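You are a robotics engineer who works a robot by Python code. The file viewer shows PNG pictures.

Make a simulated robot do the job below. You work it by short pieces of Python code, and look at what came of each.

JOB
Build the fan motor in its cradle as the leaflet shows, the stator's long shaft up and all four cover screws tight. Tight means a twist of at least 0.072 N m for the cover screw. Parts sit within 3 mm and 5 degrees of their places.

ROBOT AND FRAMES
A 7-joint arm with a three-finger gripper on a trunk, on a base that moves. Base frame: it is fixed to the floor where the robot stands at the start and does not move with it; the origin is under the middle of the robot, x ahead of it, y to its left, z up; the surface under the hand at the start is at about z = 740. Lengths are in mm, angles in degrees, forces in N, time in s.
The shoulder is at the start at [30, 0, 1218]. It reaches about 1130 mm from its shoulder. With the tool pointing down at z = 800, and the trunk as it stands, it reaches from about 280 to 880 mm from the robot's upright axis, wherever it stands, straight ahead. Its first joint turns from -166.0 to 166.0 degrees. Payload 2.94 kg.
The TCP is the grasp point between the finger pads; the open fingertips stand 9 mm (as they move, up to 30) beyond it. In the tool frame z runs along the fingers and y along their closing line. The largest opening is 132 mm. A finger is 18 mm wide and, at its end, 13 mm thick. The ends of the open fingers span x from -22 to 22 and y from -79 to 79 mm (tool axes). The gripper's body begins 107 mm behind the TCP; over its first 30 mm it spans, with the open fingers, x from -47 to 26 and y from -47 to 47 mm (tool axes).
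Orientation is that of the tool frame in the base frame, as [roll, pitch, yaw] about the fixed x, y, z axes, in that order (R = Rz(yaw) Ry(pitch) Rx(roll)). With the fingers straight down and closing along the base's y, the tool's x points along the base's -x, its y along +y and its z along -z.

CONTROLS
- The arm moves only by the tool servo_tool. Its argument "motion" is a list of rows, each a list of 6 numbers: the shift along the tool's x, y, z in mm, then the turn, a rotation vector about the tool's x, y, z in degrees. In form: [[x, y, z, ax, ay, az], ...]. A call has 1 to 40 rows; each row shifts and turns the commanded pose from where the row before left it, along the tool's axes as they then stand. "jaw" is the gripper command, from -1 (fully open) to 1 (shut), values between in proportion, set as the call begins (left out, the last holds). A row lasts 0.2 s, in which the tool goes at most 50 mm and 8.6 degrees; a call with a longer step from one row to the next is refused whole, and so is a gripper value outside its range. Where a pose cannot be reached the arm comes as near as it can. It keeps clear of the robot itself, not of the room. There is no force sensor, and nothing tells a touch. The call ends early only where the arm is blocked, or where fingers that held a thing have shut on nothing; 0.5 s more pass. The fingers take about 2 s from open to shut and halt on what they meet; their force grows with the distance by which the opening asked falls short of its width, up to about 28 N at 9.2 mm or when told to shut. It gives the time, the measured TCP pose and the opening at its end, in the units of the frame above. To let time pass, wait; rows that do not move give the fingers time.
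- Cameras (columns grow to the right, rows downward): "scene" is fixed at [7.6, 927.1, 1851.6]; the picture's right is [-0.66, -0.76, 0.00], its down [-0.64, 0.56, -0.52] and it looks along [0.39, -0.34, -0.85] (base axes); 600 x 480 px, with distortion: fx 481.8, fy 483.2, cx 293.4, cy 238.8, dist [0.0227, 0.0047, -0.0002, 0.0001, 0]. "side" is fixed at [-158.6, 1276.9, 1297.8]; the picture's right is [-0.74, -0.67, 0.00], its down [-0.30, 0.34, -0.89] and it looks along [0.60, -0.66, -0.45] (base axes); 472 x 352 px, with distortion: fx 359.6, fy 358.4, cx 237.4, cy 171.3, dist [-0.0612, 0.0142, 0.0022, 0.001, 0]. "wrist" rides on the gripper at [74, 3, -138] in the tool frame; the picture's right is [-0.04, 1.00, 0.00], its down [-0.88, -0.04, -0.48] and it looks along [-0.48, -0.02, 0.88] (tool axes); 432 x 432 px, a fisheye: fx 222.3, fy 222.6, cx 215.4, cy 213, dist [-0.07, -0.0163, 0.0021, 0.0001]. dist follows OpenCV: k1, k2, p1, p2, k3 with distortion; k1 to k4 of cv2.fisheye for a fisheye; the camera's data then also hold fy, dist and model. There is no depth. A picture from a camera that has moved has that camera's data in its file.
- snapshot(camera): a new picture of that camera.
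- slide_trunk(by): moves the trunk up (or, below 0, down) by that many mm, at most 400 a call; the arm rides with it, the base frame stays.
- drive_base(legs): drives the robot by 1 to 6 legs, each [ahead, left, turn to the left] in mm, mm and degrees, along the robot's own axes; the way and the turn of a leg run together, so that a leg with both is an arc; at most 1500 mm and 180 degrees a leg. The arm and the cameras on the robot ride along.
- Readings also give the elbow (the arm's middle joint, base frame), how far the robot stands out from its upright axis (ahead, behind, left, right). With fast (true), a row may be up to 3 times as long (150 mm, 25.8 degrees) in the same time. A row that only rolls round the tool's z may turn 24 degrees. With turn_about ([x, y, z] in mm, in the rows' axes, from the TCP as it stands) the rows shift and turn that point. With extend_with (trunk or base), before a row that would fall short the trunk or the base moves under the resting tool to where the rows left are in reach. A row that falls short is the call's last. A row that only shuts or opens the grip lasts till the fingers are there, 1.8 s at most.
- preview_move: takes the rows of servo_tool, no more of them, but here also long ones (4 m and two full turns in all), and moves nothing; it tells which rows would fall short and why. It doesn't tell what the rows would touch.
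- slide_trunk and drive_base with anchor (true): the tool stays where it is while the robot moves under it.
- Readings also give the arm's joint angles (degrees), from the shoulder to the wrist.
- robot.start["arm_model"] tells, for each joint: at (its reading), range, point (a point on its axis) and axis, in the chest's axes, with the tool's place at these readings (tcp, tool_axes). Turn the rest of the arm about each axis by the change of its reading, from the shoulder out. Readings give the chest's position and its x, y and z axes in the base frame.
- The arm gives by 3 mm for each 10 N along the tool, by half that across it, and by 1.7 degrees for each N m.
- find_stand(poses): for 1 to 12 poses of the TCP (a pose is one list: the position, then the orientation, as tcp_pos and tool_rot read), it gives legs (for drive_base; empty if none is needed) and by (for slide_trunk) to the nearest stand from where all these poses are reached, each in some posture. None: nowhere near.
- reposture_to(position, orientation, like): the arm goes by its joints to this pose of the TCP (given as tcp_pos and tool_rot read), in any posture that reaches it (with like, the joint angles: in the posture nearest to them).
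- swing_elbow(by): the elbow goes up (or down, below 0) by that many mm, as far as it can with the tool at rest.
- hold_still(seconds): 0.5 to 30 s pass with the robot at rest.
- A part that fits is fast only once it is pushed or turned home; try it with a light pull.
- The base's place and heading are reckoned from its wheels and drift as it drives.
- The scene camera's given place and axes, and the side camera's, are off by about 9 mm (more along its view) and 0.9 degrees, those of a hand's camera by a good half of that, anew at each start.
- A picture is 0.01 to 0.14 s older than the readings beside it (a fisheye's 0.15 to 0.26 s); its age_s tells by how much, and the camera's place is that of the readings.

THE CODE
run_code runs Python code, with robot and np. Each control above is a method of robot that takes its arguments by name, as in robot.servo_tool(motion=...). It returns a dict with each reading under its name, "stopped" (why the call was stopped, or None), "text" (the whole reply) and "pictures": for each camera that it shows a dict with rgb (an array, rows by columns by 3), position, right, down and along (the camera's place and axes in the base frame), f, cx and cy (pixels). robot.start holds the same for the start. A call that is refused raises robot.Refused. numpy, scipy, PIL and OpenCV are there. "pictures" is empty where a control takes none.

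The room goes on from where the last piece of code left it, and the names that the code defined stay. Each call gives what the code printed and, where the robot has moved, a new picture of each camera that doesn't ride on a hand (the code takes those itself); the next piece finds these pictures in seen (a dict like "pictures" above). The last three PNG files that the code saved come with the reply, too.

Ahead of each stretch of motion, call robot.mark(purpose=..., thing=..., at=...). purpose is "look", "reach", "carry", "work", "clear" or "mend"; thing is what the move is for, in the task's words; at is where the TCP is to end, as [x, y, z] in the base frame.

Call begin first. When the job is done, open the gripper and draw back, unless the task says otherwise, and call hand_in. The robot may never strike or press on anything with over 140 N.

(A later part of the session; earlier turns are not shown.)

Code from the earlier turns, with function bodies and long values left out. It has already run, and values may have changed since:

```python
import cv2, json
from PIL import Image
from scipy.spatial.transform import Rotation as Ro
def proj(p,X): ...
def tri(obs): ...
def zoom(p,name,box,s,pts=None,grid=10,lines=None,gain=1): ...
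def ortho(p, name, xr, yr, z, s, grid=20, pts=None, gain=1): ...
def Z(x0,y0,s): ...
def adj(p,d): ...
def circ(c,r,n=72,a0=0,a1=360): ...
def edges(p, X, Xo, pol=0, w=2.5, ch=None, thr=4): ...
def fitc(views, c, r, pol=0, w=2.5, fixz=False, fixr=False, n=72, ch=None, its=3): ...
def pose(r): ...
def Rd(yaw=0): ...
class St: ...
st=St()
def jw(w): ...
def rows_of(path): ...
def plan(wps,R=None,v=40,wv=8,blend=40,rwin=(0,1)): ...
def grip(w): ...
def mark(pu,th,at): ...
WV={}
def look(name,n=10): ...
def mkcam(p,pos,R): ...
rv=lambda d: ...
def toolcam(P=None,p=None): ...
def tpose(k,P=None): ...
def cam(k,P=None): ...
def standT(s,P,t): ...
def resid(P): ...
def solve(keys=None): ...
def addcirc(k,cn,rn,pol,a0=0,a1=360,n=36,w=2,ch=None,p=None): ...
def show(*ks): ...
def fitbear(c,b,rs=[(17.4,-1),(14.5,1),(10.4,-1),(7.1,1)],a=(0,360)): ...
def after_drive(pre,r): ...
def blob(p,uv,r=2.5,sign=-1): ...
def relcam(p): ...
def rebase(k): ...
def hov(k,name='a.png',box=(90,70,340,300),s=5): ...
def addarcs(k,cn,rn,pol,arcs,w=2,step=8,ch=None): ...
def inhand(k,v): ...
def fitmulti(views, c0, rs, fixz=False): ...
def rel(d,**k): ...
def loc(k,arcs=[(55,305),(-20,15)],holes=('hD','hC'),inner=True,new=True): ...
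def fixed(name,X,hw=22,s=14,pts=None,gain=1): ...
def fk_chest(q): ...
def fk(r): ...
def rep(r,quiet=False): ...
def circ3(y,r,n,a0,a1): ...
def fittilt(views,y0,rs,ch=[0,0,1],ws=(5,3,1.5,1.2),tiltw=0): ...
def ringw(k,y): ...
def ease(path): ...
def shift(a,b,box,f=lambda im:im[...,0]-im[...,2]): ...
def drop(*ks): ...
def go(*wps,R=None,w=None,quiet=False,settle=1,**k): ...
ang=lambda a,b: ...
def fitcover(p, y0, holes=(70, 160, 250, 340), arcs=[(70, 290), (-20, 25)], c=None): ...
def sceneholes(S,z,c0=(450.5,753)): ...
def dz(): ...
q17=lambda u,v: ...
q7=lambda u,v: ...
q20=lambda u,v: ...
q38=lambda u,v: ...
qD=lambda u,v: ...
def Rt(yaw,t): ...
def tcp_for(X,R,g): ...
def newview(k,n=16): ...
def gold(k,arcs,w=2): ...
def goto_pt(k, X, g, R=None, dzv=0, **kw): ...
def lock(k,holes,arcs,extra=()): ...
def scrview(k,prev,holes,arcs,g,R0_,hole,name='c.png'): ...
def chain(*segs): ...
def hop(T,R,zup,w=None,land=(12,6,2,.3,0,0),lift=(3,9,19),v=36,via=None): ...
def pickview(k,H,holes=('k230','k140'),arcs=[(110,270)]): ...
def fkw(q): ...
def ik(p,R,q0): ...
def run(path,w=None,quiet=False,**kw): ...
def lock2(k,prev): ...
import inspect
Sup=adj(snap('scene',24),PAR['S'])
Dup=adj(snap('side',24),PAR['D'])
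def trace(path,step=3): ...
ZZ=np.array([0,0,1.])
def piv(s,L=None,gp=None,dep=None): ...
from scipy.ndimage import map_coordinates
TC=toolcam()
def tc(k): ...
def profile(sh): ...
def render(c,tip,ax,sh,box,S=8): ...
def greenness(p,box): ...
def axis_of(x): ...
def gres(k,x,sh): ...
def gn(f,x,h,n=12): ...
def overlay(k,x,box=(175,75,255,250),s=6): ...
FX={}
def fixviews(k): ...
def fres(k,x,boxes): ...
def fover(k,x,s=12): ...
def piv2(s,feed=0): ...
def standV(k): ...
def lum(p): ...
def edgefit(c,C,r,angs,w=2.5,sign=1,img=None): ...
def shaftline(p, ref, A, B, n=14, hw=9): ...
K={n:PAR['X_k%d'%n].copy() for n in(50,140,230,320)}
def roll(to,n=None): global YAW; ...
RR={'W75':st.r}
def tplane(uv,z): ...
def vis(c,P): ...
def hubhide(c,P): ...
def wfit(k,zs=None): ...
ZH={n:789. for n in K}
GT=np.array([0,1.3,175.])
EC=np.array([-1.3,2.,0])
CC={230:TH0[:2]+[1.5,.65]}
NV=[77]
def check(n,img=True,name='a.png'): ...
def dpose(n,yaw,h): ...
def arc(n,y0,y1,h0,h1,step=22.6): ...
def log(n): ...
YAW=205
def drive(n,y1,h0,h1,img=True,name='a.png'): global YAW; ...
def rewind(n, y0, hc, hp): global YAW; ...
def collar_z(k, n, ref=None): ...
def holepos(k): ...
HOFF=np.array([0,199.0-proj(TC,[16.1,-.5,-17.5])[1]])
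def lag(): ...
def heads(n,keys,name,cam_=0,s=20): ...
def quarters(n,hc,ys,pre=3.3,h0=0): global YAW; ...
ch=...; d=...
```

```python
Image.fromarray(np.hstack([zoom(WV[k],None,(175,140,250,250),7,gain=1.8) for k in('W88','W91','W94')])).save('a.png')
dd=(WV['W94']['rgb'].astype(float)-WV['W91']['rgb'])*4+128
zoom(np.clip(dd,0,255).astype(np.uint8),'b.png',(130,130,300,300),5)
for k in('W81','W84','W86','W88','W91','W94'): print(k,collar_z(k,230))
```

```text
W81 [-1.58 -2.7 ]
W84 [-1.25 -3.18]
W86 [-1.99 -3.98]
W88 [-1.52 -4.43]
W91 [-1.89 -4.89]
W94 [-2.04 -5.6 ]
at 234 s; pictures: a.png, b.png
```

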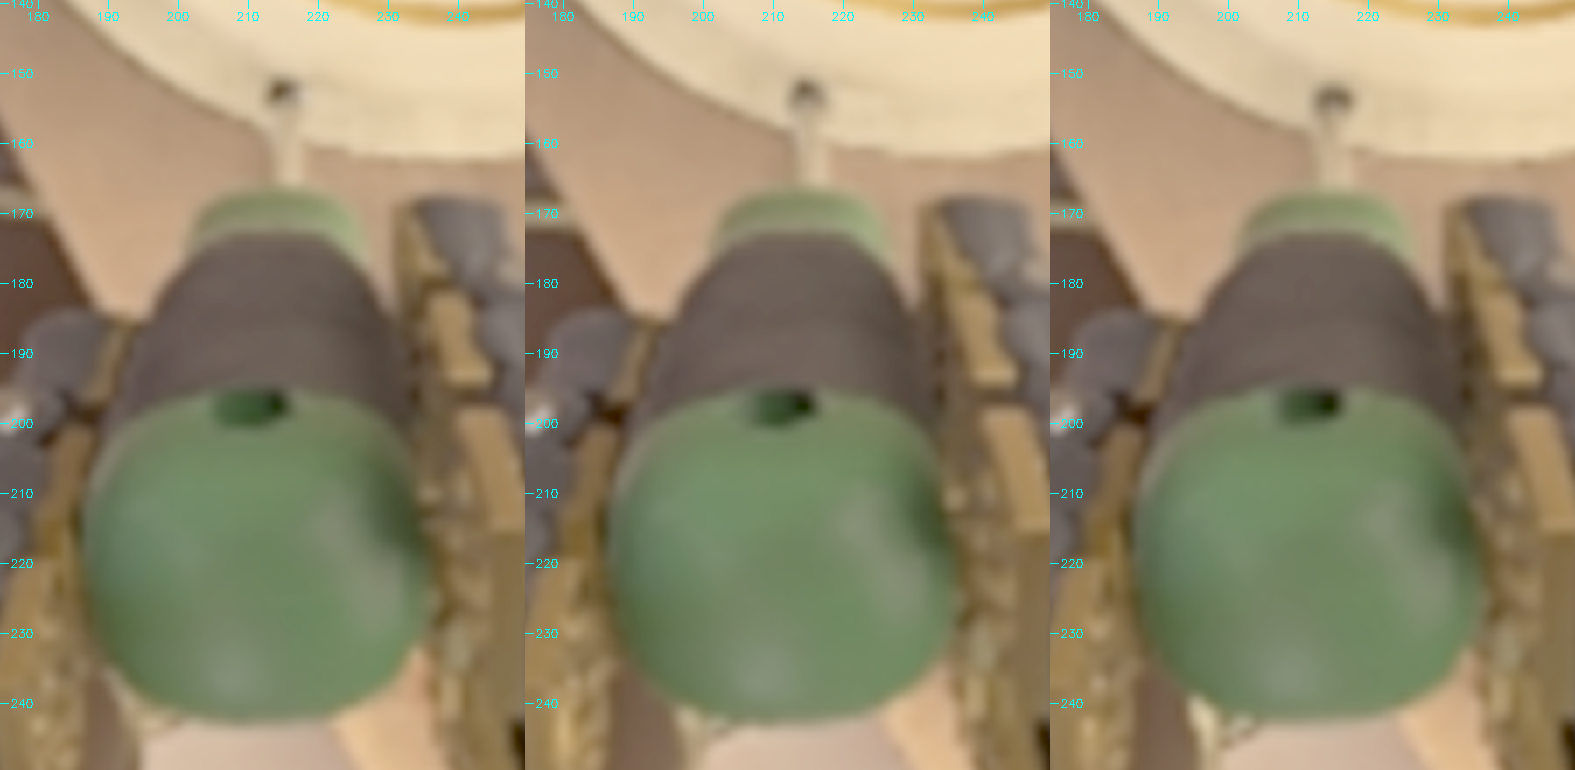

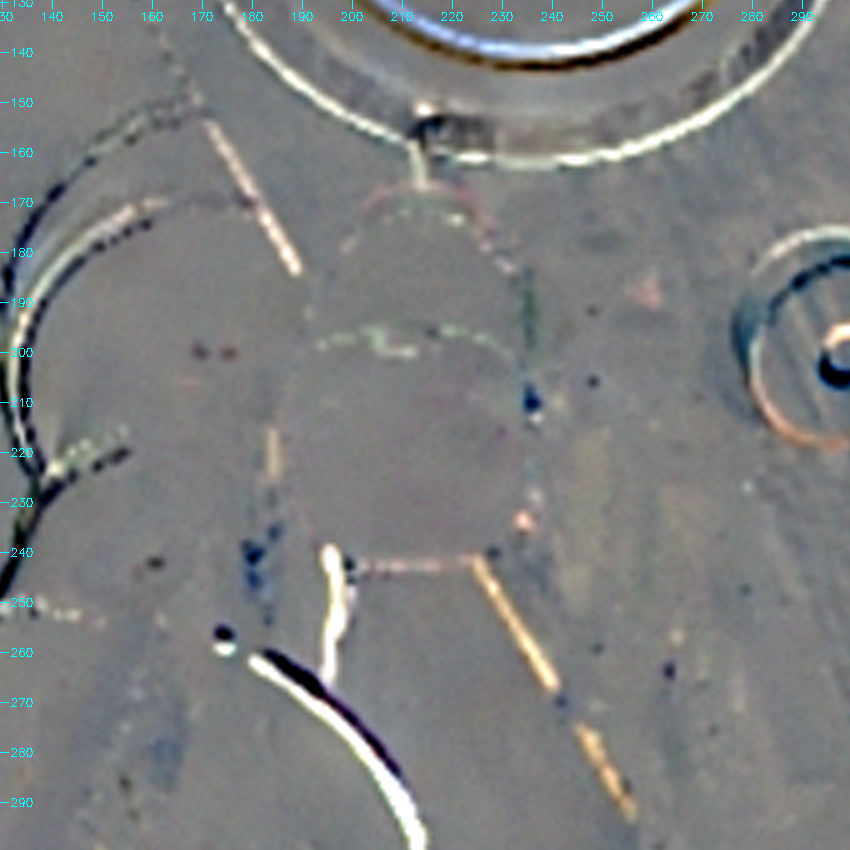

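```python
GT[0]=-1.
def rewind(n,y0,hc,hp):
    global YAW
    up=hc+5.5;a=arc(n,YAW,y0,up,up,23.9)
    run([dpose(n,YAW,hc+2),dpose(n,YAW,up)]+a+[dpose(n,y0,hc+1.5),dpose(n,y0,hp+.7),dpose(n,y0,hp)],quiet=True);YAW=y0
n0=NV[0]
rewind(230,160,2.4,-.9);d,ch=quarters(230,2.4,(70,-20,-110))
heads(230,['W%d'%i for i in range(n0,NV[0]+1)],'b.png');print(collar_z('W%d'%NV[0],230))
Image.fromarray(np.hstack([zoom(WV['W%d'%i],None,(175,140,250,250),5,gain=1.5) for i in range(n0,NV[0]+1)])).save('c.png')
```

```text
W95 V [-2.57 -3.8   3.82 -0.08  0.17 -0.18] tip-hole [-0.51  0.2   1.53]
   yaw 70 hole 0.9 lag [0.1  0.08] w 31.2 dz 4.8 8.5
W96 V [-4.8  -0.74  1.77  0.32 -0.21  0.96] tip-hole [-2.72  4.45 -0.72]
   yaw -20 hole 1.0 lag [0.4  0.36] w 31.2 dz 5.5 8.3
W97 V [ 0.18 -3.54  4.37 -0.45  0.12  1.42] tip-hole [1.31 0.39 1.69]
   yaw -110 hole 2.6 lag [1.1  1.03] w 31.2 dz 5.7 8.9
   CHANGE
[-2.07 -6.  ]
at 242 s; pictures: scene, side, a.png, b.png, c.png
```

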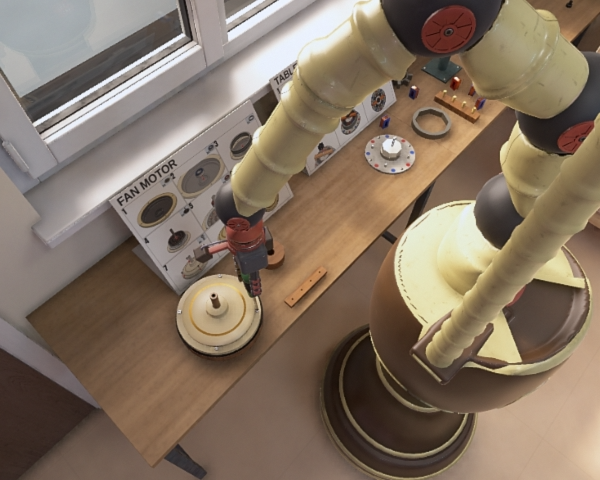

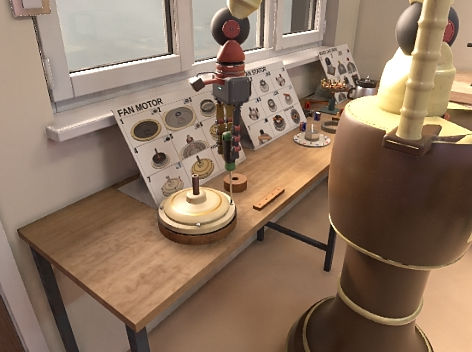

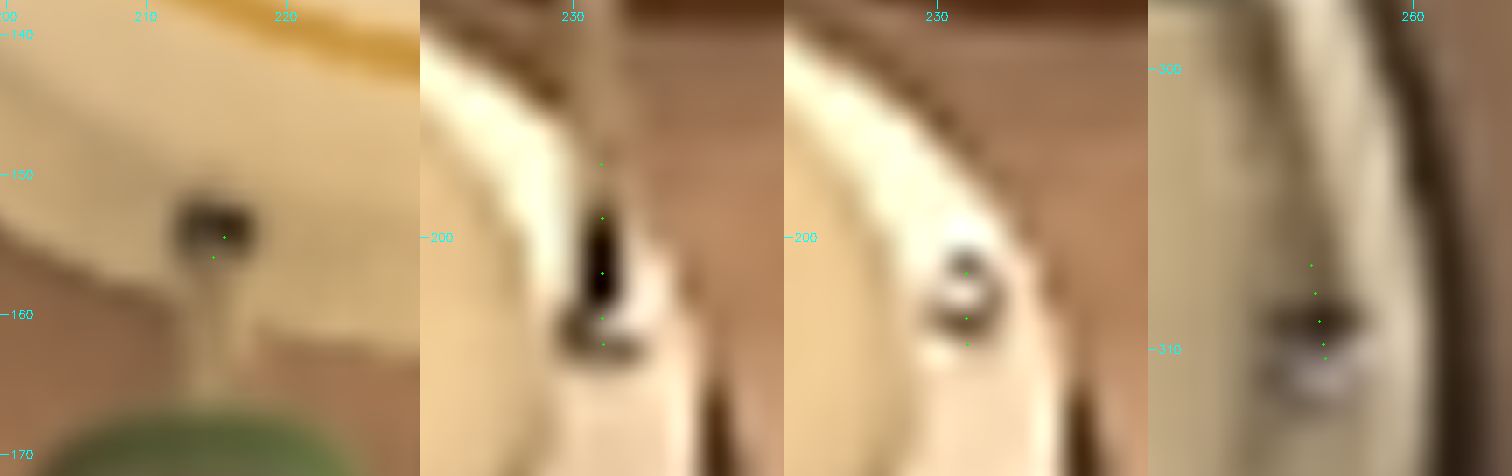

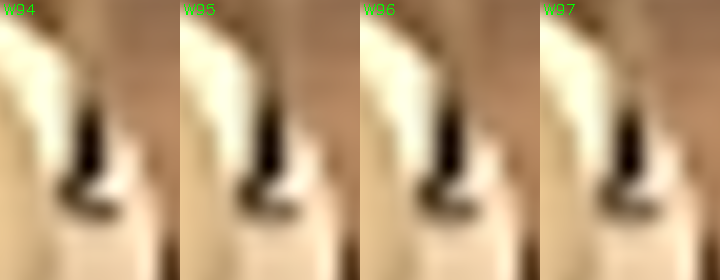

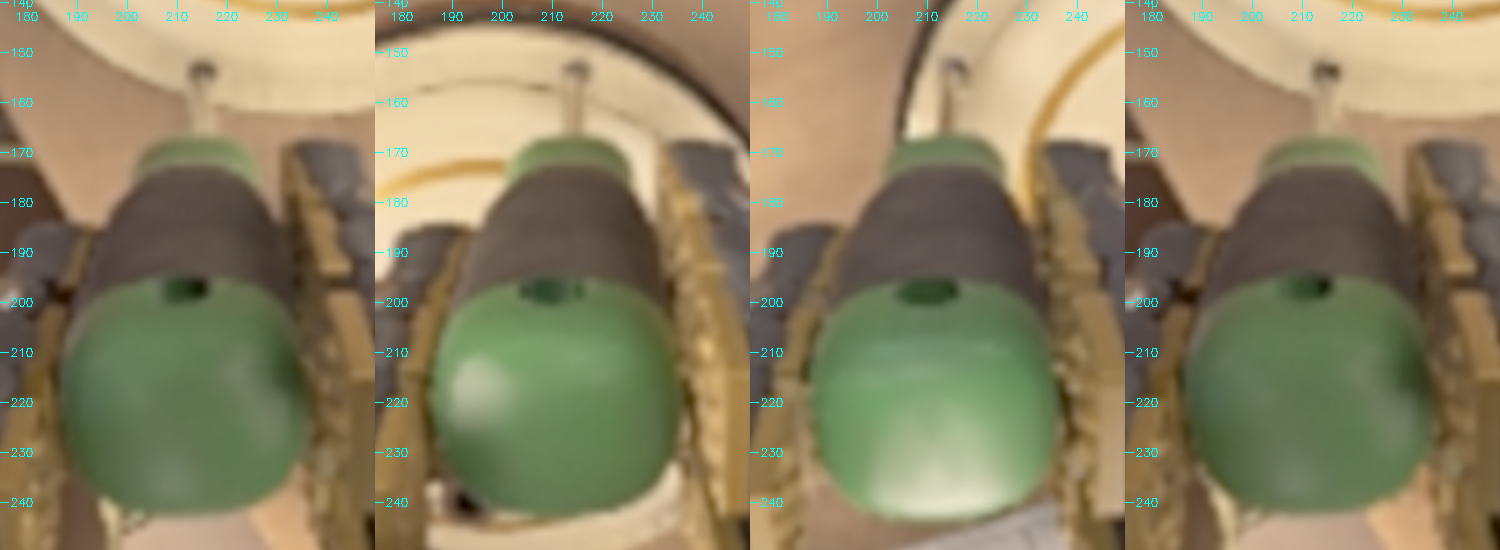

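```python
def reread():
    r=robot.snapshot(camera='side');st.r=dict(st.r,**{k:v for k,v in r.items() if k!='pictures'});return r
r=reread();print(r['text']);print(lag())
for k in ('W88','W91','W94','W97'): print(k,RR[k]['t'],RR[k]['tool_rot'],RR[k]['joint angles'])
heads(230,['W88','W91','W92','W93','W94','W95','W96','W97'],'a.png',1)
```

```text
taken
(1.0998240708952471, 1.027589320701465)
W88 218.9 [-179.8, -0.1, 70.0] [-46.4, 7.6, 36.2, 109.4, 0.4, 26.7, 156.2]
W91 226.7 [-179.9, 0.0, 70.0] [-46.5, 10.0, 32.3, 111.8, 0.3, 25.8, 156.2]
W94 234.2 [-180.0, 0.0, 70.3] [-46.5, 8.7, 34.7, 110.2, 0.1, 26.2, 156.3]
W97 241.8 [179.9, -0.2, 71.1] [-46.5, 7.3, 36.8, 109.1, 0.1, 26.4, 155.5]
at 242 s; pictures: a.png
```

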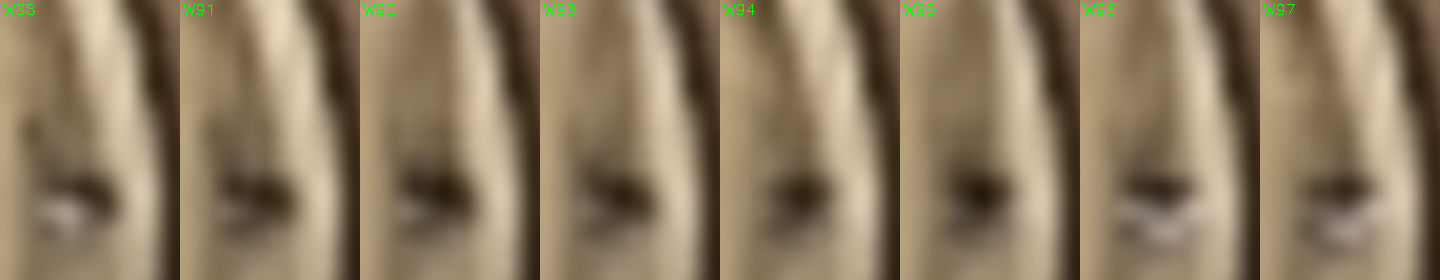

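```python
r=robot.hold_still(seconds=.5);rep(r,False);print(r['joint angles'],lag());d=check(230);print(holepos('W%d'%NV[0]))
```

```text
t 242.3 cmd [392.65 690.13 951.3 ] w 31.2 | tcp-cmd [-0.45  2.57  5.7 ] fk-cmd [-4.15 -1.21  8.15] rot-cmd [ 0.03 -0.22  0.7 ] chest [60.4, 374.1, 1223.2] 
[-46.5, 7.4, 36.8, 109.1, 0.0, 26.4, 155.8] (0.699824578603417, 0.8170111958522869)
W98 V [-0.21 -3.65  4.41 -0.31  0.03  0.77] tip-hole [1.17 0.69 1.72]
2.892407819811265
at 242 s; pictures: scene, side, a.png
```

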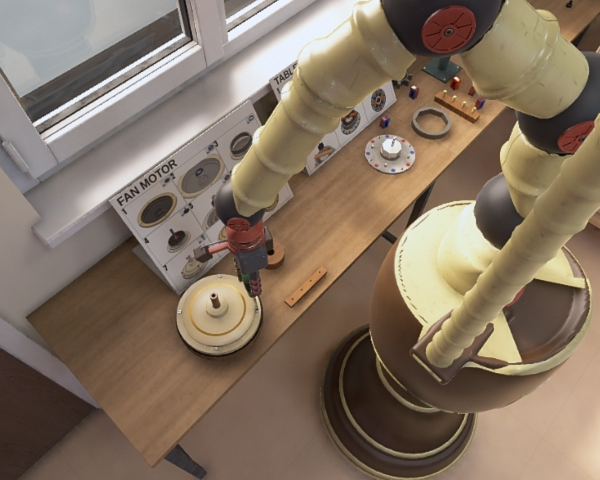

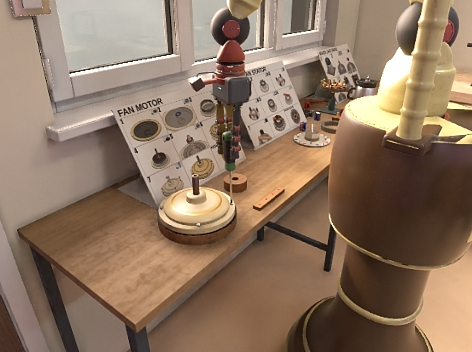

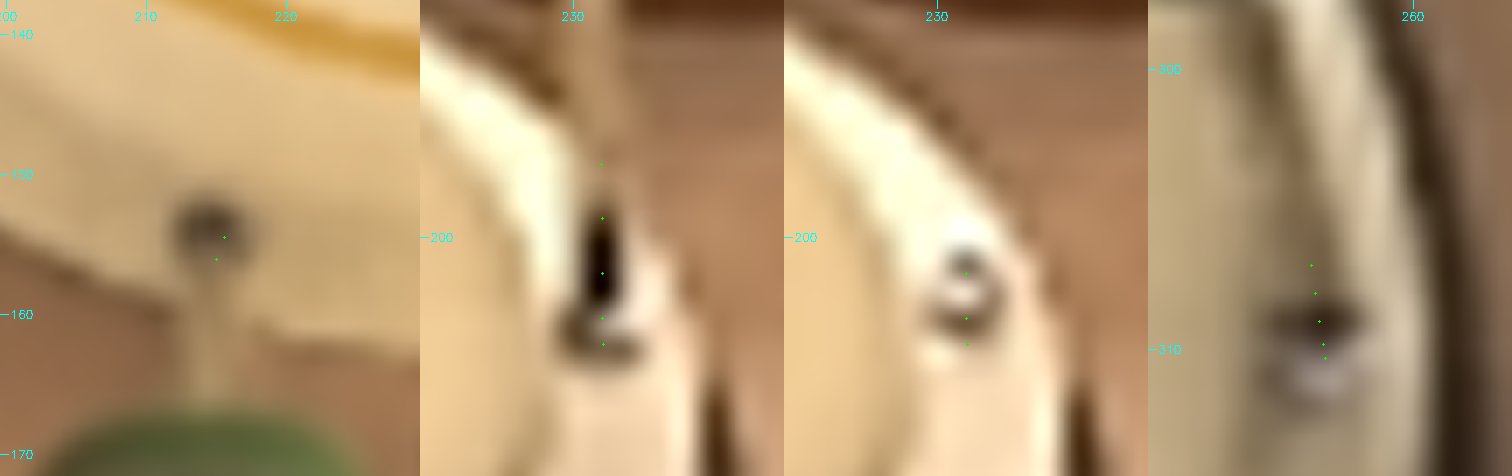

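```python
ZH[230]=784.3
for n in(50,140,320): ZH[n]=788.6
GT[:2]=[-1.3,1.1];EC[:2]=[-1.9,1.9]
def goscrew(n0,n1,y0,h0):
    global YAW
    CC[n1]=K[n1][:2]+(CC[n0]-K[n0][:2]);T,R=dpose(n1,y0,12);mark('carry','screwdriver',T)
    a=st.cp.copy();zt=T[2]+22;path=[(a+ZZ*z,st.cR) for z in(4,11,22)];m=int(np.ceil(abs(y0-YAW)/23.9))
    for i in range(1,m+1):
        f=i/m;s=min(f/.8,1);s=s*s*(3-2*s);z=np.interp(f,[0,.15,.65,.95,1],[a[2]+22,zt,zt,T[2]+1,T[2]])
        path.append((np.r_[a[:2]+(T-a)[:2]*s,z],Rd(YAW+(y0-YAW)*f)))
    run(path+[path[-1]]*2);YAW=y0
def tipside(n,k):
    X=K[n]+[0,0,0];return shaftline(FX[k][0],Dup,X+ZZ*18,X+ZZ*24,3),shaftline(FX[k][1],Sup,X+ZZ*25,X+ZZ*55,4)
goscrew(230,140,215,1.7);d=check(140);print(d[:2]@Dup['right'][:2],tipside(140,'W%d'%NV[0]),tipside(230,'W78'),tipside(230,'W82'))
```

```text
Traceback (most recent call last):
  File "code136", line 14, in <module>
    goscrew(230,140,215,1.7);d=check(140);print(d[:2]@Dup['right'][:2],tipside(140,'W%d'%NV[0]),tipside(230,'W78'),tipside(230,'W82'))
    ~~~~~~~^^^^^^^^^^^^^^^^^
  File "code136", line 11, in goscrew
    run(path+[path[-1]]*2);YAW=y0
    ~~~^^^^^^^^^^^^^^^^^^^
  File "code87", line 10, in run
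    r=robot.servo_tool(motion=rows_of(seg),**k);st.cp,st.cR=np.array(seg[-1][0]),seg[-1][1];rep(r,quiet)
Refused: row 4 steps farther than a row can; nothing moved
at 242 s; pictures: scene, side
```

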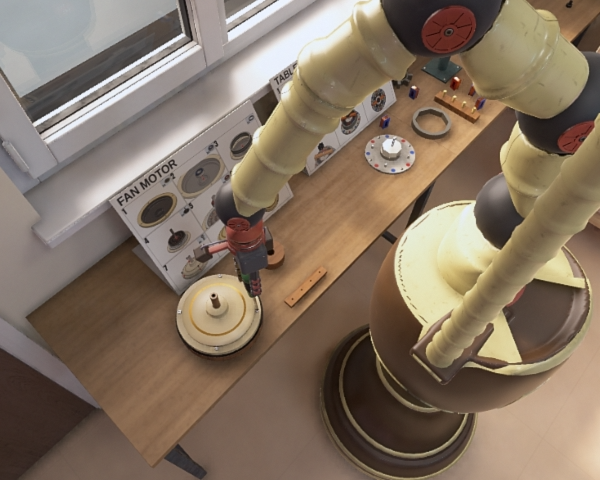

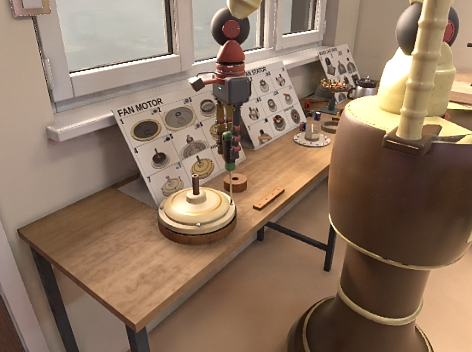

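```python
def goscrew(n0,n1,y0):
    global YAW
    CC[n1]=K[n1][:2]+(CC[n0]-K[n0][:2]);T,R=dpose(n1,y0,12);mark('carry','screwdriver',T)
    a=st.cp.copy();zt=T[2]+22;path=[(a+ZZ*z,st.cR) for z in(4,11,22)];m=int(np.ceil(abs(y0-YAW)/22))
    for i in range(1,m+1):
        f=i/m;s=min(f/.8,1);s=s*s*(3-2*s);z=np.interp(f,[0,.15,.65,.95,1],[a[2]+22,zt,zt,T[2]+1,T[2]])
        path.append((np.r_[a[:2]+(T-a)[:2]*s,z],Rd(YAW+(y0-YAW)*f)))
    run(path+[path[-1]]*2,fast=True);YAW=y0
goscrew(230,140,215);d=check(140);print(d[:2]@Dup['right'][:2],tipside(140,'W%d'%NV[0]),tipside(230,'W78'),tipside(230,'W82'))
heads(230,['up','W%d'%NV[0]],'b.png',0,30)
```

```text
t 246.6 cmd [383.34 819.01 964.8 ] w 31.2 | tcp-cmd [-3.54  1.69  0.7 ] fk-cmd [-4.1  -1.2   4.38] rot-cmd [-0.28  0.05  0.1 ] chest [62.8, 376.7, 1223.5] 
   q [-56.9, 16.5, 33.0, 95.6, -0.2, 34.8, -157.9]
W99 V [-1.09 -4.18 -1.09 -0.67  0.22 -0.65] tip-hole [ 0.24 -0.44  9.75]
0.11574096612517072 (array([-0.82, -0.81, -0.92]), array([-0.37, -1.96, -2.34, -2.74])) (array([-0.28,  0.05,  0.46]), array([ 0.19, -0.01, -0.3 , -0.69])) (array([-0.3 ,  0.01,  0.41]), array([-1.49, -0.02, -0.28, -0.64]))
at 247 s; pictures: scene, side, a.png, b.png
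```

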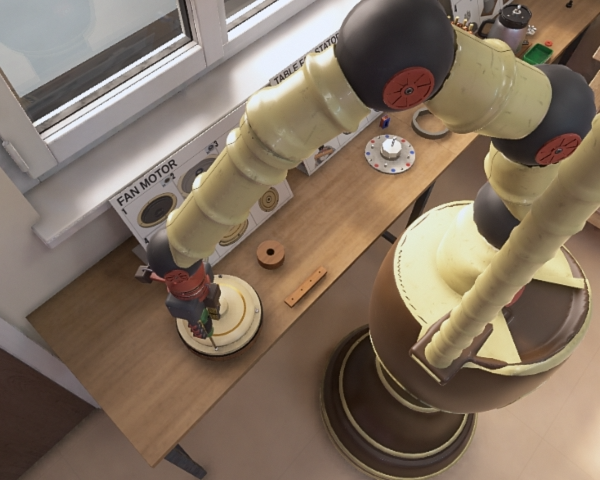

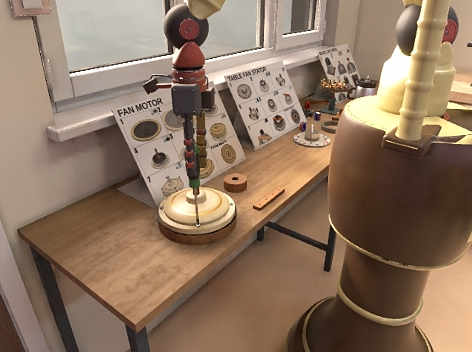

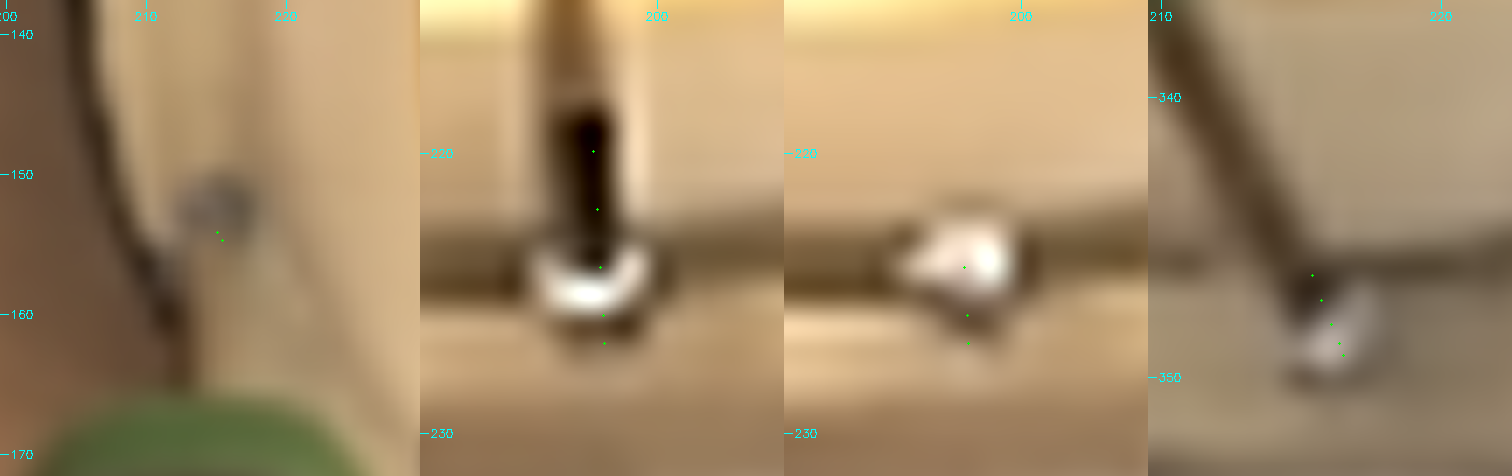

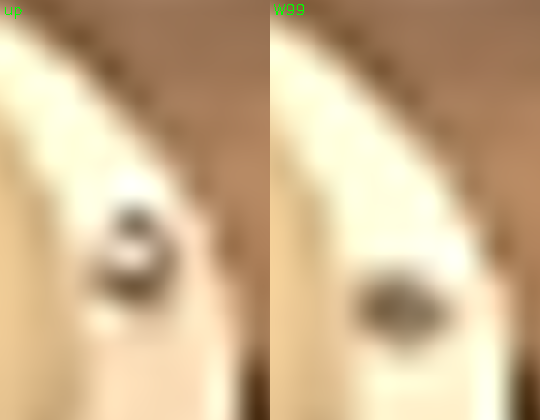

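```python
ZO={230:0,140:2.1}
def dpose(n,yaw,h): R=Rd(yaw);return np.r_[CC[n],781+h+173-1.2+ZO[n]]-R@EC,R
src=inspect.getsource(wfit).replace("x=np.r_[VO,0,0,0];x0=x.copy()","x=VI.copy();x0=x.copy()");exec(src)
VI=np.array([-.9,-3.9,2.3,-.5,.2,1.])
mark('work','cover screw',dpose(140,-100,-1.5)[0])
run([dpose(140,215,h) for h in(7.5,5,3.7,3.7)],quiet=True);VI[5]=0;d0=check(140,name='b.png');print(fk(st.r)[0][2])
VI[5]=1.2;d=drive(140,-100,3.5,2.4);print(lag(),fk(st.r)[0][2],collar_z('W%d'%NV[0],140))
```

```text
W100 V [-1.17 -4.34  1.07 -0.73  0.37 -0.18] tip-hole [-0.27 -0.8   5.71]
966.3805233343098
t 250.7 cmd [381.34 818.56 957.3 ] w 31.2 | tcp-cmd [-2.74 -0.16  2.6 ] fk-cmd [-2.55 -1.88  5.25] rot-cmd [0.02 0.1  0.1 ] chest [62.0, 374.4, 1222.0] 
   q [-56.8, 16.4, 34.2, 94.9, 0.3, 34.1, 156.5]
W101 V [ 3.15 -1.2  -0.1  -0.43 -0.04 -0.81] tip-hole [4.57 2.98 3.21]
   tip h by readings 5.50 3.75
(0.09999997461520584, 0.1691886536088489) 962.5537555106291 [-2.35 -4.23]
at 251 s; pictures: scene, side, b.png, a.png
```

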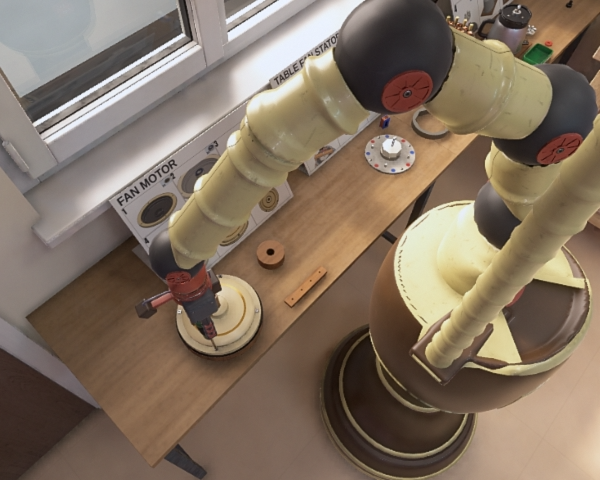

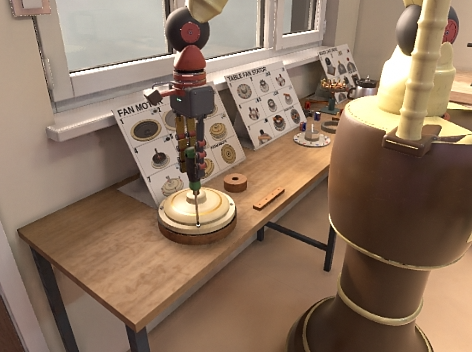

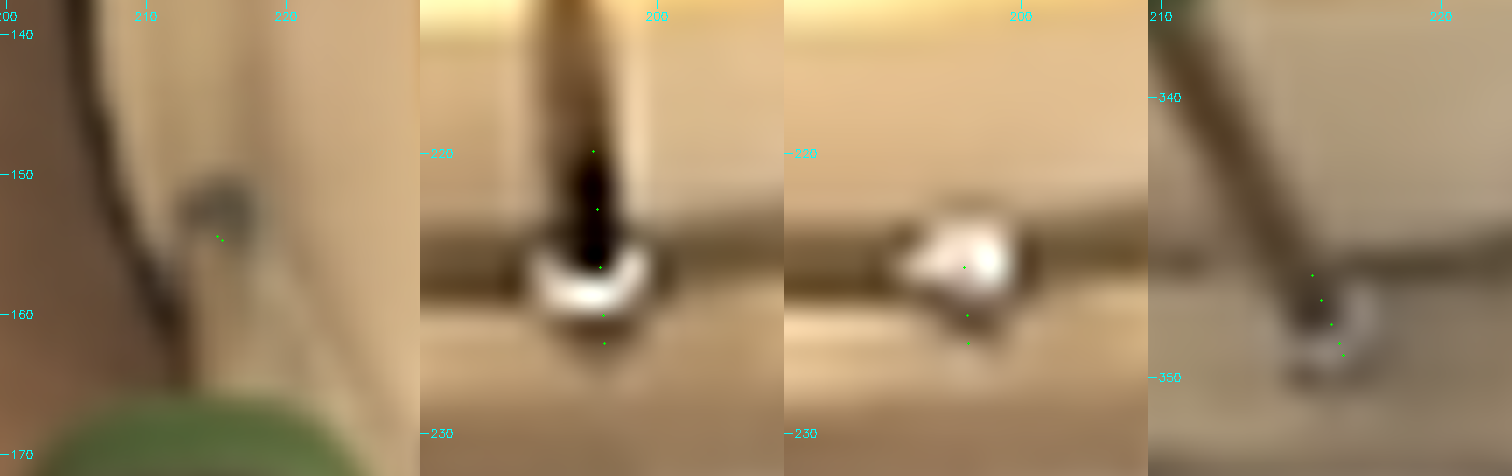

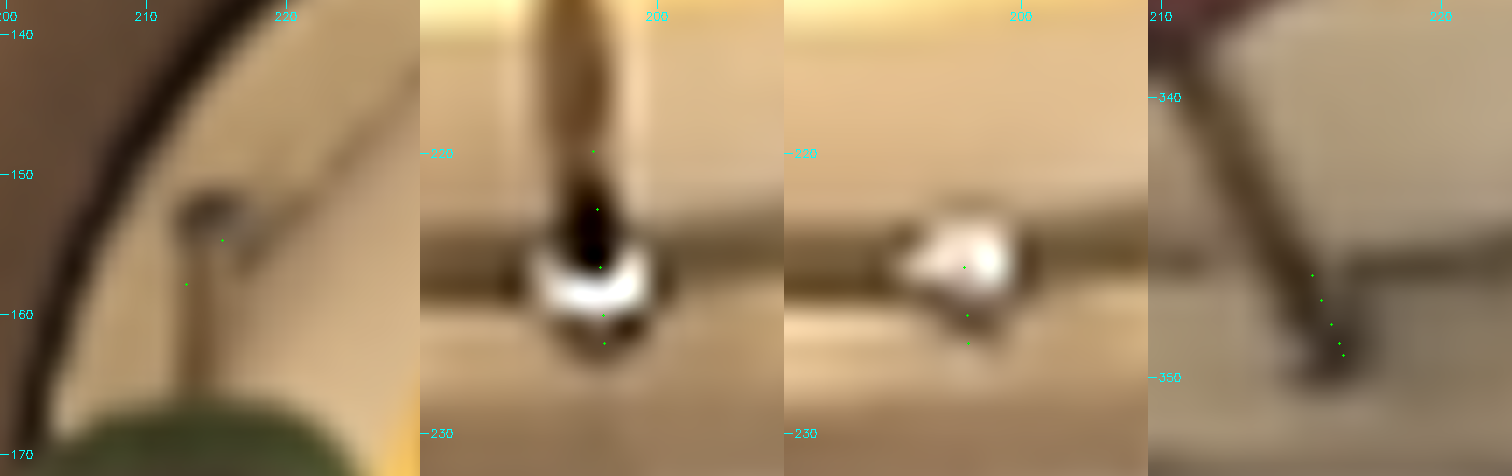

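```python
heads(140,['up','W78','W88','W94','W98','W99','W100','W101'],'a.png',0,22)
heads(140,['up','W78','W88','W94','W98','W99','W100','W101'],'b.png',1,22)
Image.fromarray(np.hstack([zoom(WV['W%d'%i],None,(180,135,245,250),7,gain=1.5) for i in (99,100,101)])).save('c.png')
for k in('W99','W100','W101'): print(k,collar_z(k,140),RR[k]['tcp_pos'],fk(RR[k])[0])
```

```text
W99 [-3.26  2.58] [379.8, 820.7, 965.5] [379.24 817.8  969.18]
W100 [-3.46 -1.28] [382.0, 821.0, 961.8] [380.56 819.23 966.38]
W101 [-2.35 -4.23] [378.6, 818.4, 959.9] [378.79 816.69 962.55]
at 251 s; pictures: a.png, b.png, c.png
```

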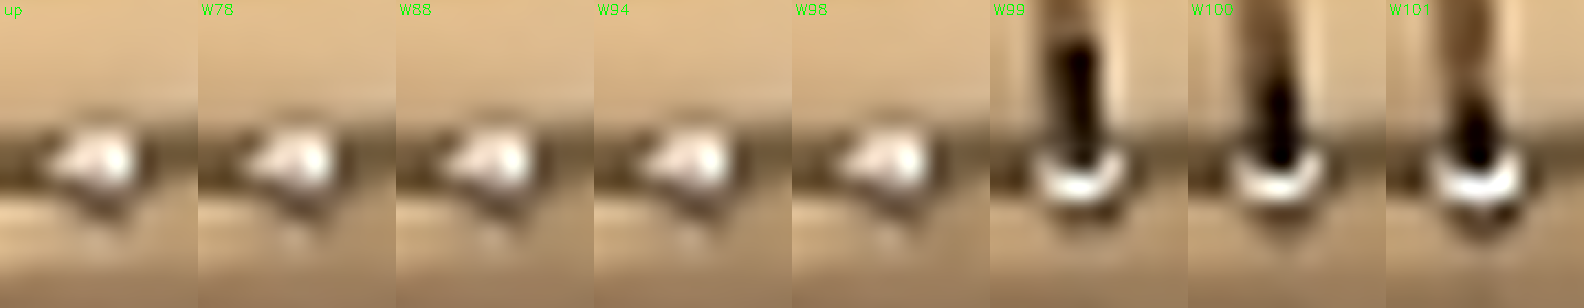

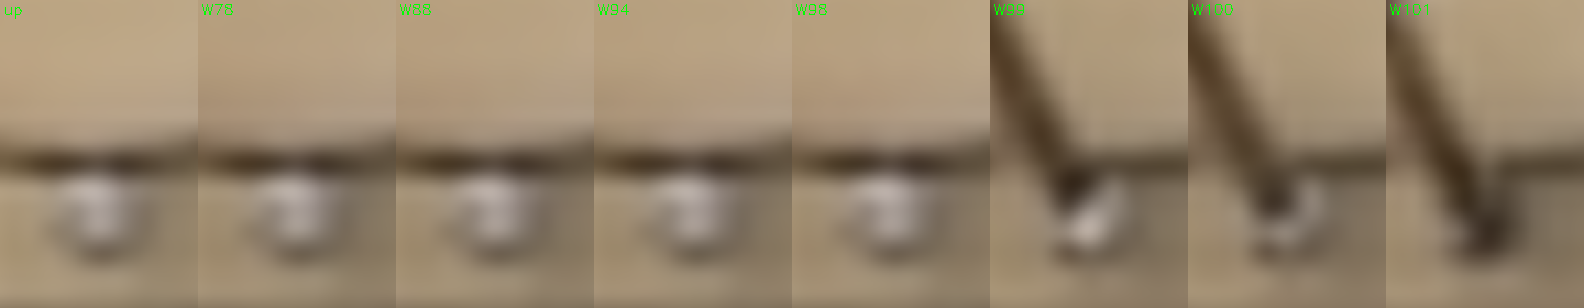

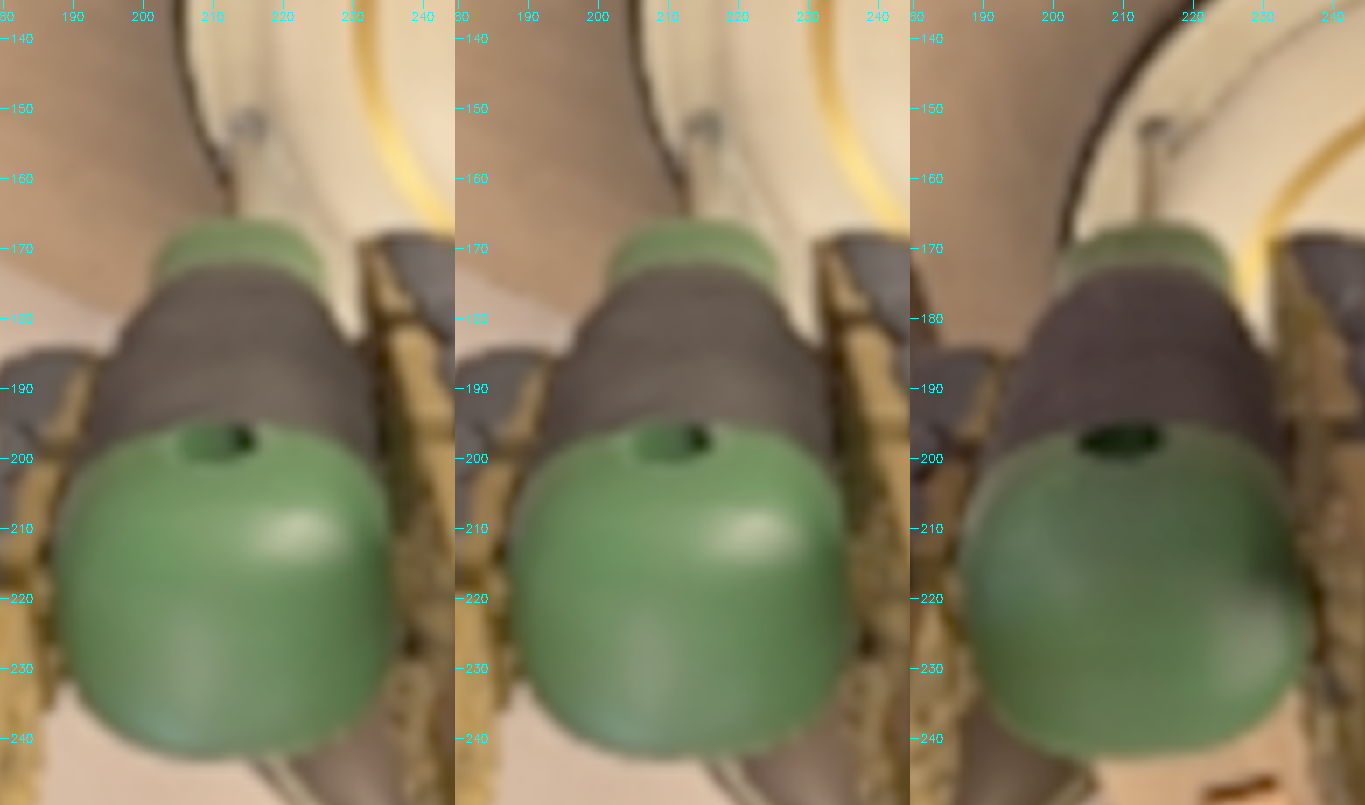

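```python
def stroke(n,y0,y1,hc,pre=3.3,name='a.png'):
    global YAW
    rewind(n,y0,hc,hc-pre);VI[5]=0;d=check(n,False);c0=collar_z('W%d'%NV[0],n)
    p=arc(n,y0,y1,hc-pre,hc-pre-.6);run(p+[p[-1]],quiet=True);YAW=y1;VI[5]=1;d1=check(n,True,name);k='W%d'%NV[0]
    print('   start h %.2f collar %.2f | end collar %.2f tcp %.1f lag'%(d[2],c0[1],collar_z(k,n)[1],st.r['tcp_pos'][2]),np.round(lag(),2),'hole %.1f'%holepos(k),st.r['joint angles'])
    return d,d1
VI[:5]=[-1.1,-4.2,2.1,-.6,.3]
stroke(140,170,-100,4.2);stroke(140,170,-100,3.6)
heads(140,['W%d'%i for i in range(100,NV[0]+1)],'b.png',0,22)
```

```text
W102 V [-1.04 -4.32  4.03 -0.31  0.49 -0.26] tip-hole [0.22 0.19 5.86]
W103 V [ 3.94  0.39  1.64 -0.63  0.02 -0.03] tip-hole [5.2  3.96 2.87]
   start h 5.86 collar -0.76 | end collar -4.93 tcp 960.5 lag [0.1  0.05] hole -0.2 [-56.9, 16.0, 35.3, 94.0, 0.2, 34.4, 156.8]
W104 V [-1.   -3.83  2.59 -0.47  0.45  0.09] tip-hole [0.36 0.19 3.82]
W105 V [ 1.72 -0.23  8.56  0.09 -0.06 -1.5 ] tip-hole [3.17 5.48 9.16]
   start h 3.82 collar -1.35 | end collar -5.71 tcp 958.7 lag [0.5  0.35] hole -0.8 [-56.9, 15.7, 35.9, 93.5, 0.2, 34.7, 156.5]
at 263 s; pictures: scene, side, a.png, b.png
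```

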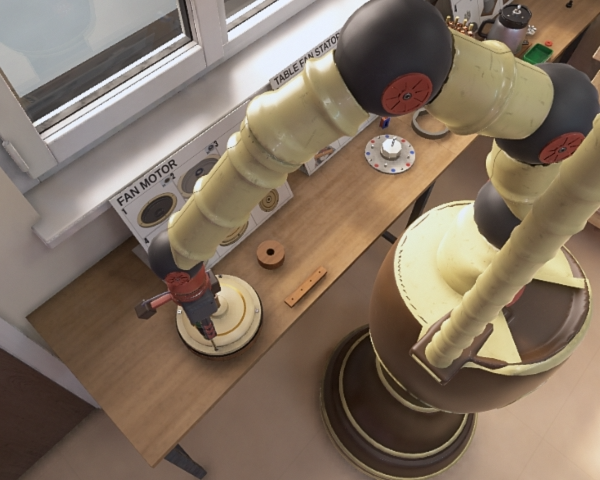

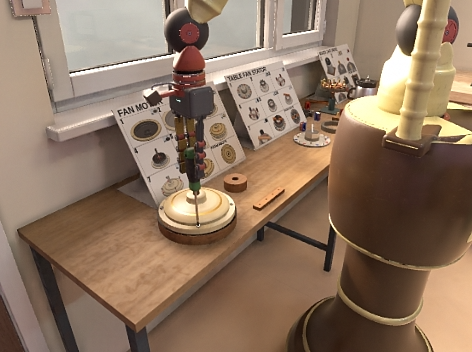

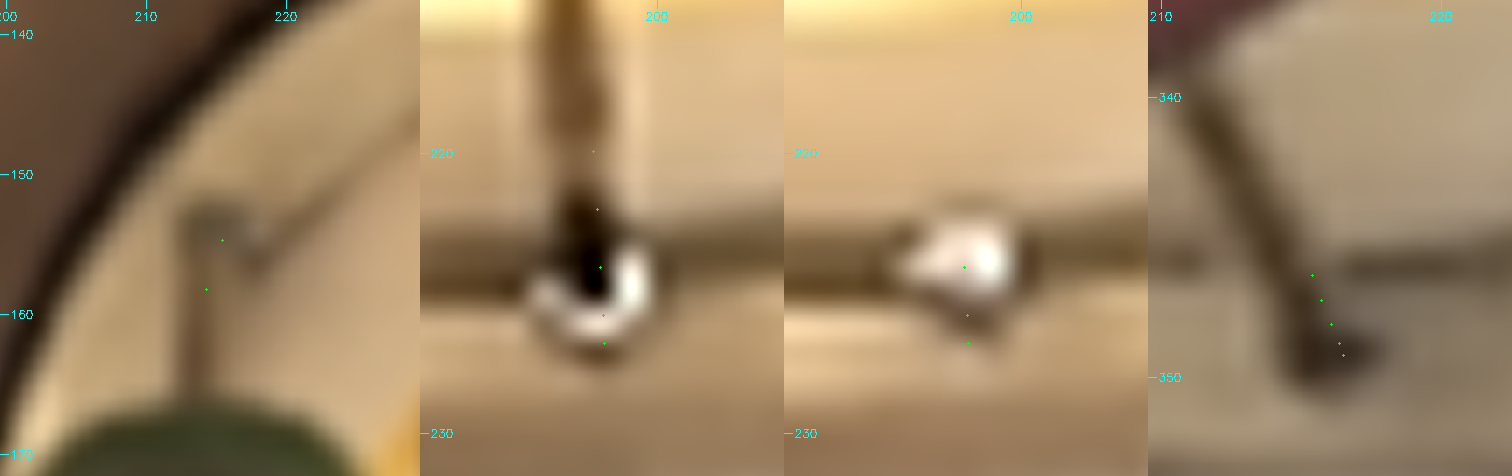

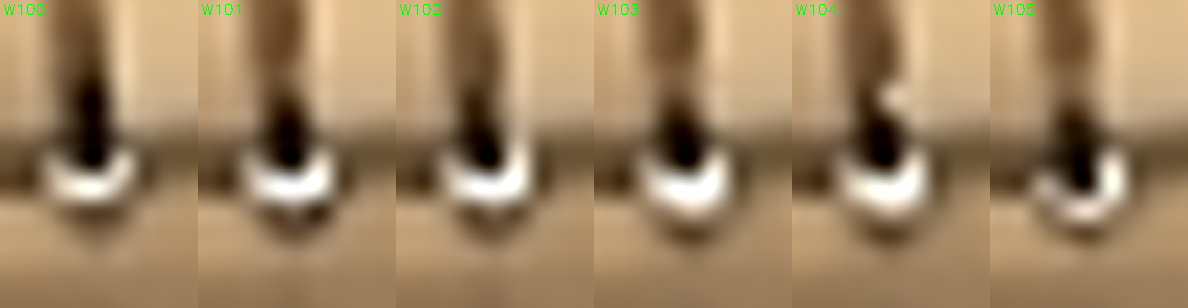

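```python
n0=NV[0]
stroke(140,170,-100,3.2)
if sum(lag())<1.2: stroke(140,170,-100,2.6)
heads(140,['W%d'%i for i in range(n0,NV[0]+1)],'b.png',0,22)
```

```text
W106 V [-1.46 -4.16  3.46 -0.42  0.3   0.05] tip-hole [0.36 0.02 4.28]
W107 V [-0.13  4.16  6.37 -0.23 -1.06 -0.37] tip-hole [4.37 8.93 6.62]
   start h 4.28 collar -2.03 | end collar -6.29 tcp 958.0 lag [0.4  0.37] hole -0.9 [-56.8, 15.4, 36.3, 93.6, 0.3, 34.2, 156.3]
W108 V [-1.28 -4.35  2.36 -0.37  0.29 -0.17] tip-hole [ 0.57 -0.02  2.58]
W109 V [ 2.82 -0.52  1.59 -0.65 -0.12 -2.21] tip-hole [4.4  2.95 1.22]
   start h 2.58 collar -2.68 | end collar -6.95 tcp 957.8 lag [ 0.1 -0. ] hole -0.1 [-57.0, 15.4, 36.6, 93.1, -0.1, 34.6, 157.2]
at 276 s; pictures: scene, side, a.png, b.png
```

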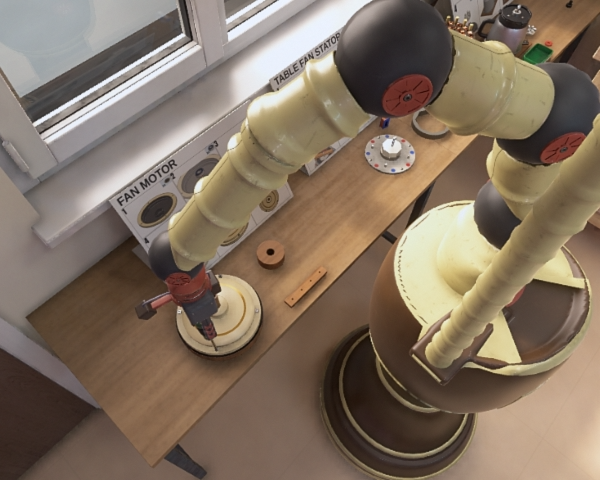

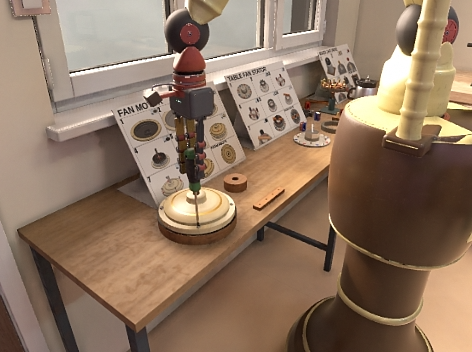

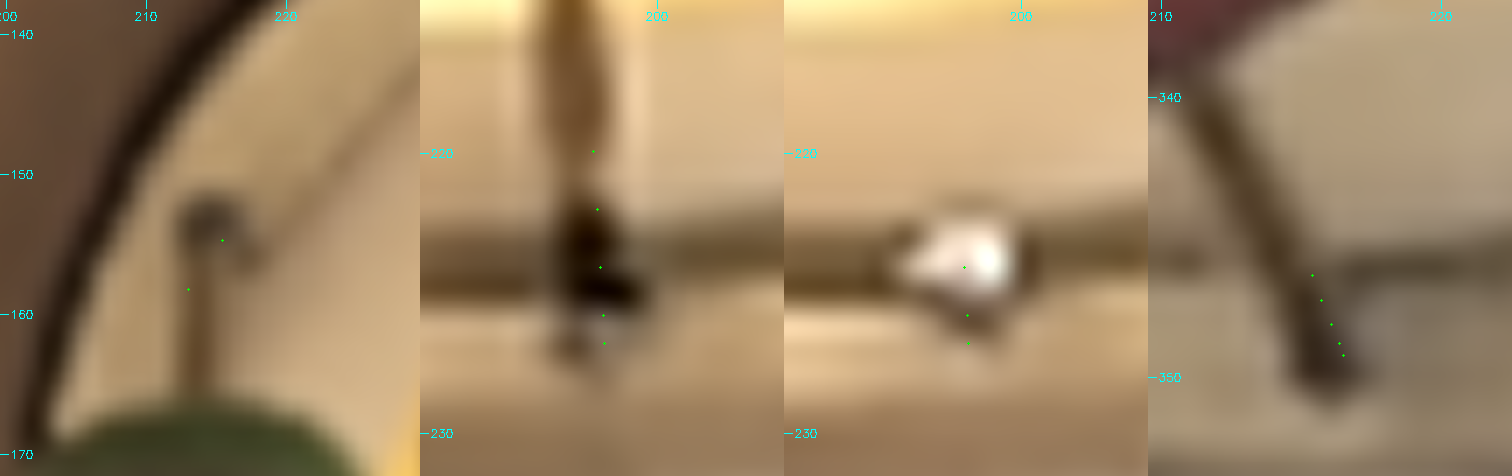

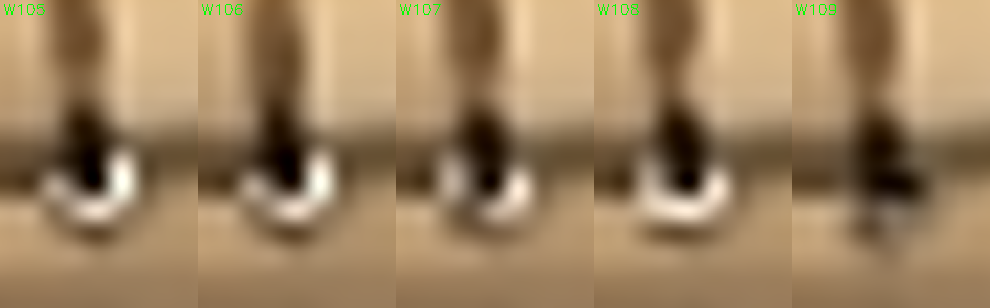

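```python
def finish(n,y0,hc,steps=(90,180,270),pre=3.3):
    global YAW
    rewind(n,y0,hc,hc-pre);h0=hc
    for s in steps:
        y=y0-s;h=h0-s/270*.62;p=arc(n,YAW,y,hc-pre,h-pre);run(p+[p[-1]],quiet=True);YAW=y;hc=h;check(n);k='W%d'%NV[0];hp=holepos(k);lg=lag()
        print('   yaw',y,'hole',round(hp,1),'lag',np.round(lg,2),'collar',collar_z(k,n),'tcp',st.r['tcp_pos'][2])
        if abs(hp-HP0)>8 or sum(lg)>1.15:
            rep(robot.hold_still(seconds=.5),True);lg=lag();print('   held',np.round(lg,2))
            if sum(lg)>.95 or abs(hp-HP0)>8: return True
    return False
HP0=0;n0=NV[0]
done=finish(140,170,2.0) or finish(140,170,1.4);print(done)
heads(140,['W%d'%i for i in range(n0,NV[0]+1)],'b.png',0,22)
Image.fromarray(np.hstack([zoom(WV['W%d'%i],None,(175,140,250,250),5,gain=1.5) for i in range(max(n0,NV[0]-3),NV[0]+1)])).save('c.png')
```

```text
W110 V [-1.7  -3.17  2.89  0.04  0.35  0.24] tip-hole [-0.07  0.98  2.29]
   yaw 80 hole -1.5 lag [0.4  0.38] collar [ 2.62 -3.07] tcp 957.3
W111 V [ 0.94 -3.2  -1.16 -0.23 -0.    0.29] tip-hole [ 2.22  0.18 -1.98]
   yaw -10 hole -0.3 lag [0.1  0.19] collar [ 2.22 -6.69] tcp 958.2
W112 V [ 2.85 -1.59  1.31 -0.31 -0.12 -0.14] tip-hole [4.51 2.96 0.3 ]
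   yaw -100 hole -0.1 lag [0.3  0.23] collar [-2.97 -7.39] tcp 957.0
W113 V [-1.51 -2.9   2.94 -0.17  0.41  1.4 ] tip-hole [-0.09  0.57  1.74]
   yaw 80 hole -2.2 lag [-0.   0.1] collar [ 2.   -3.61] tcp 956.5
W114 V [ 0.6  -2.93 -0.81 -0.29 -0.04  0.04] tip-hole [ 2.    0.26 -2.23]
   yaw -10 hole 0.2 lag [0.1  0.07] collar [ 2.08 -7.01] tcp 956.1
W115 V [-5.17 -5.52 11.22 -0.1   0.07  4.31] tip-hole [-3.95 -0.27  9.61]
   yaw -100 hole -1.2 lag [1.5  1.42] collar [-2.81 -8.02] tcp 955.7
   held [0.9  0.92]
True
at 292 s; pictures: scene, side, a.png, b.png, c.png
```

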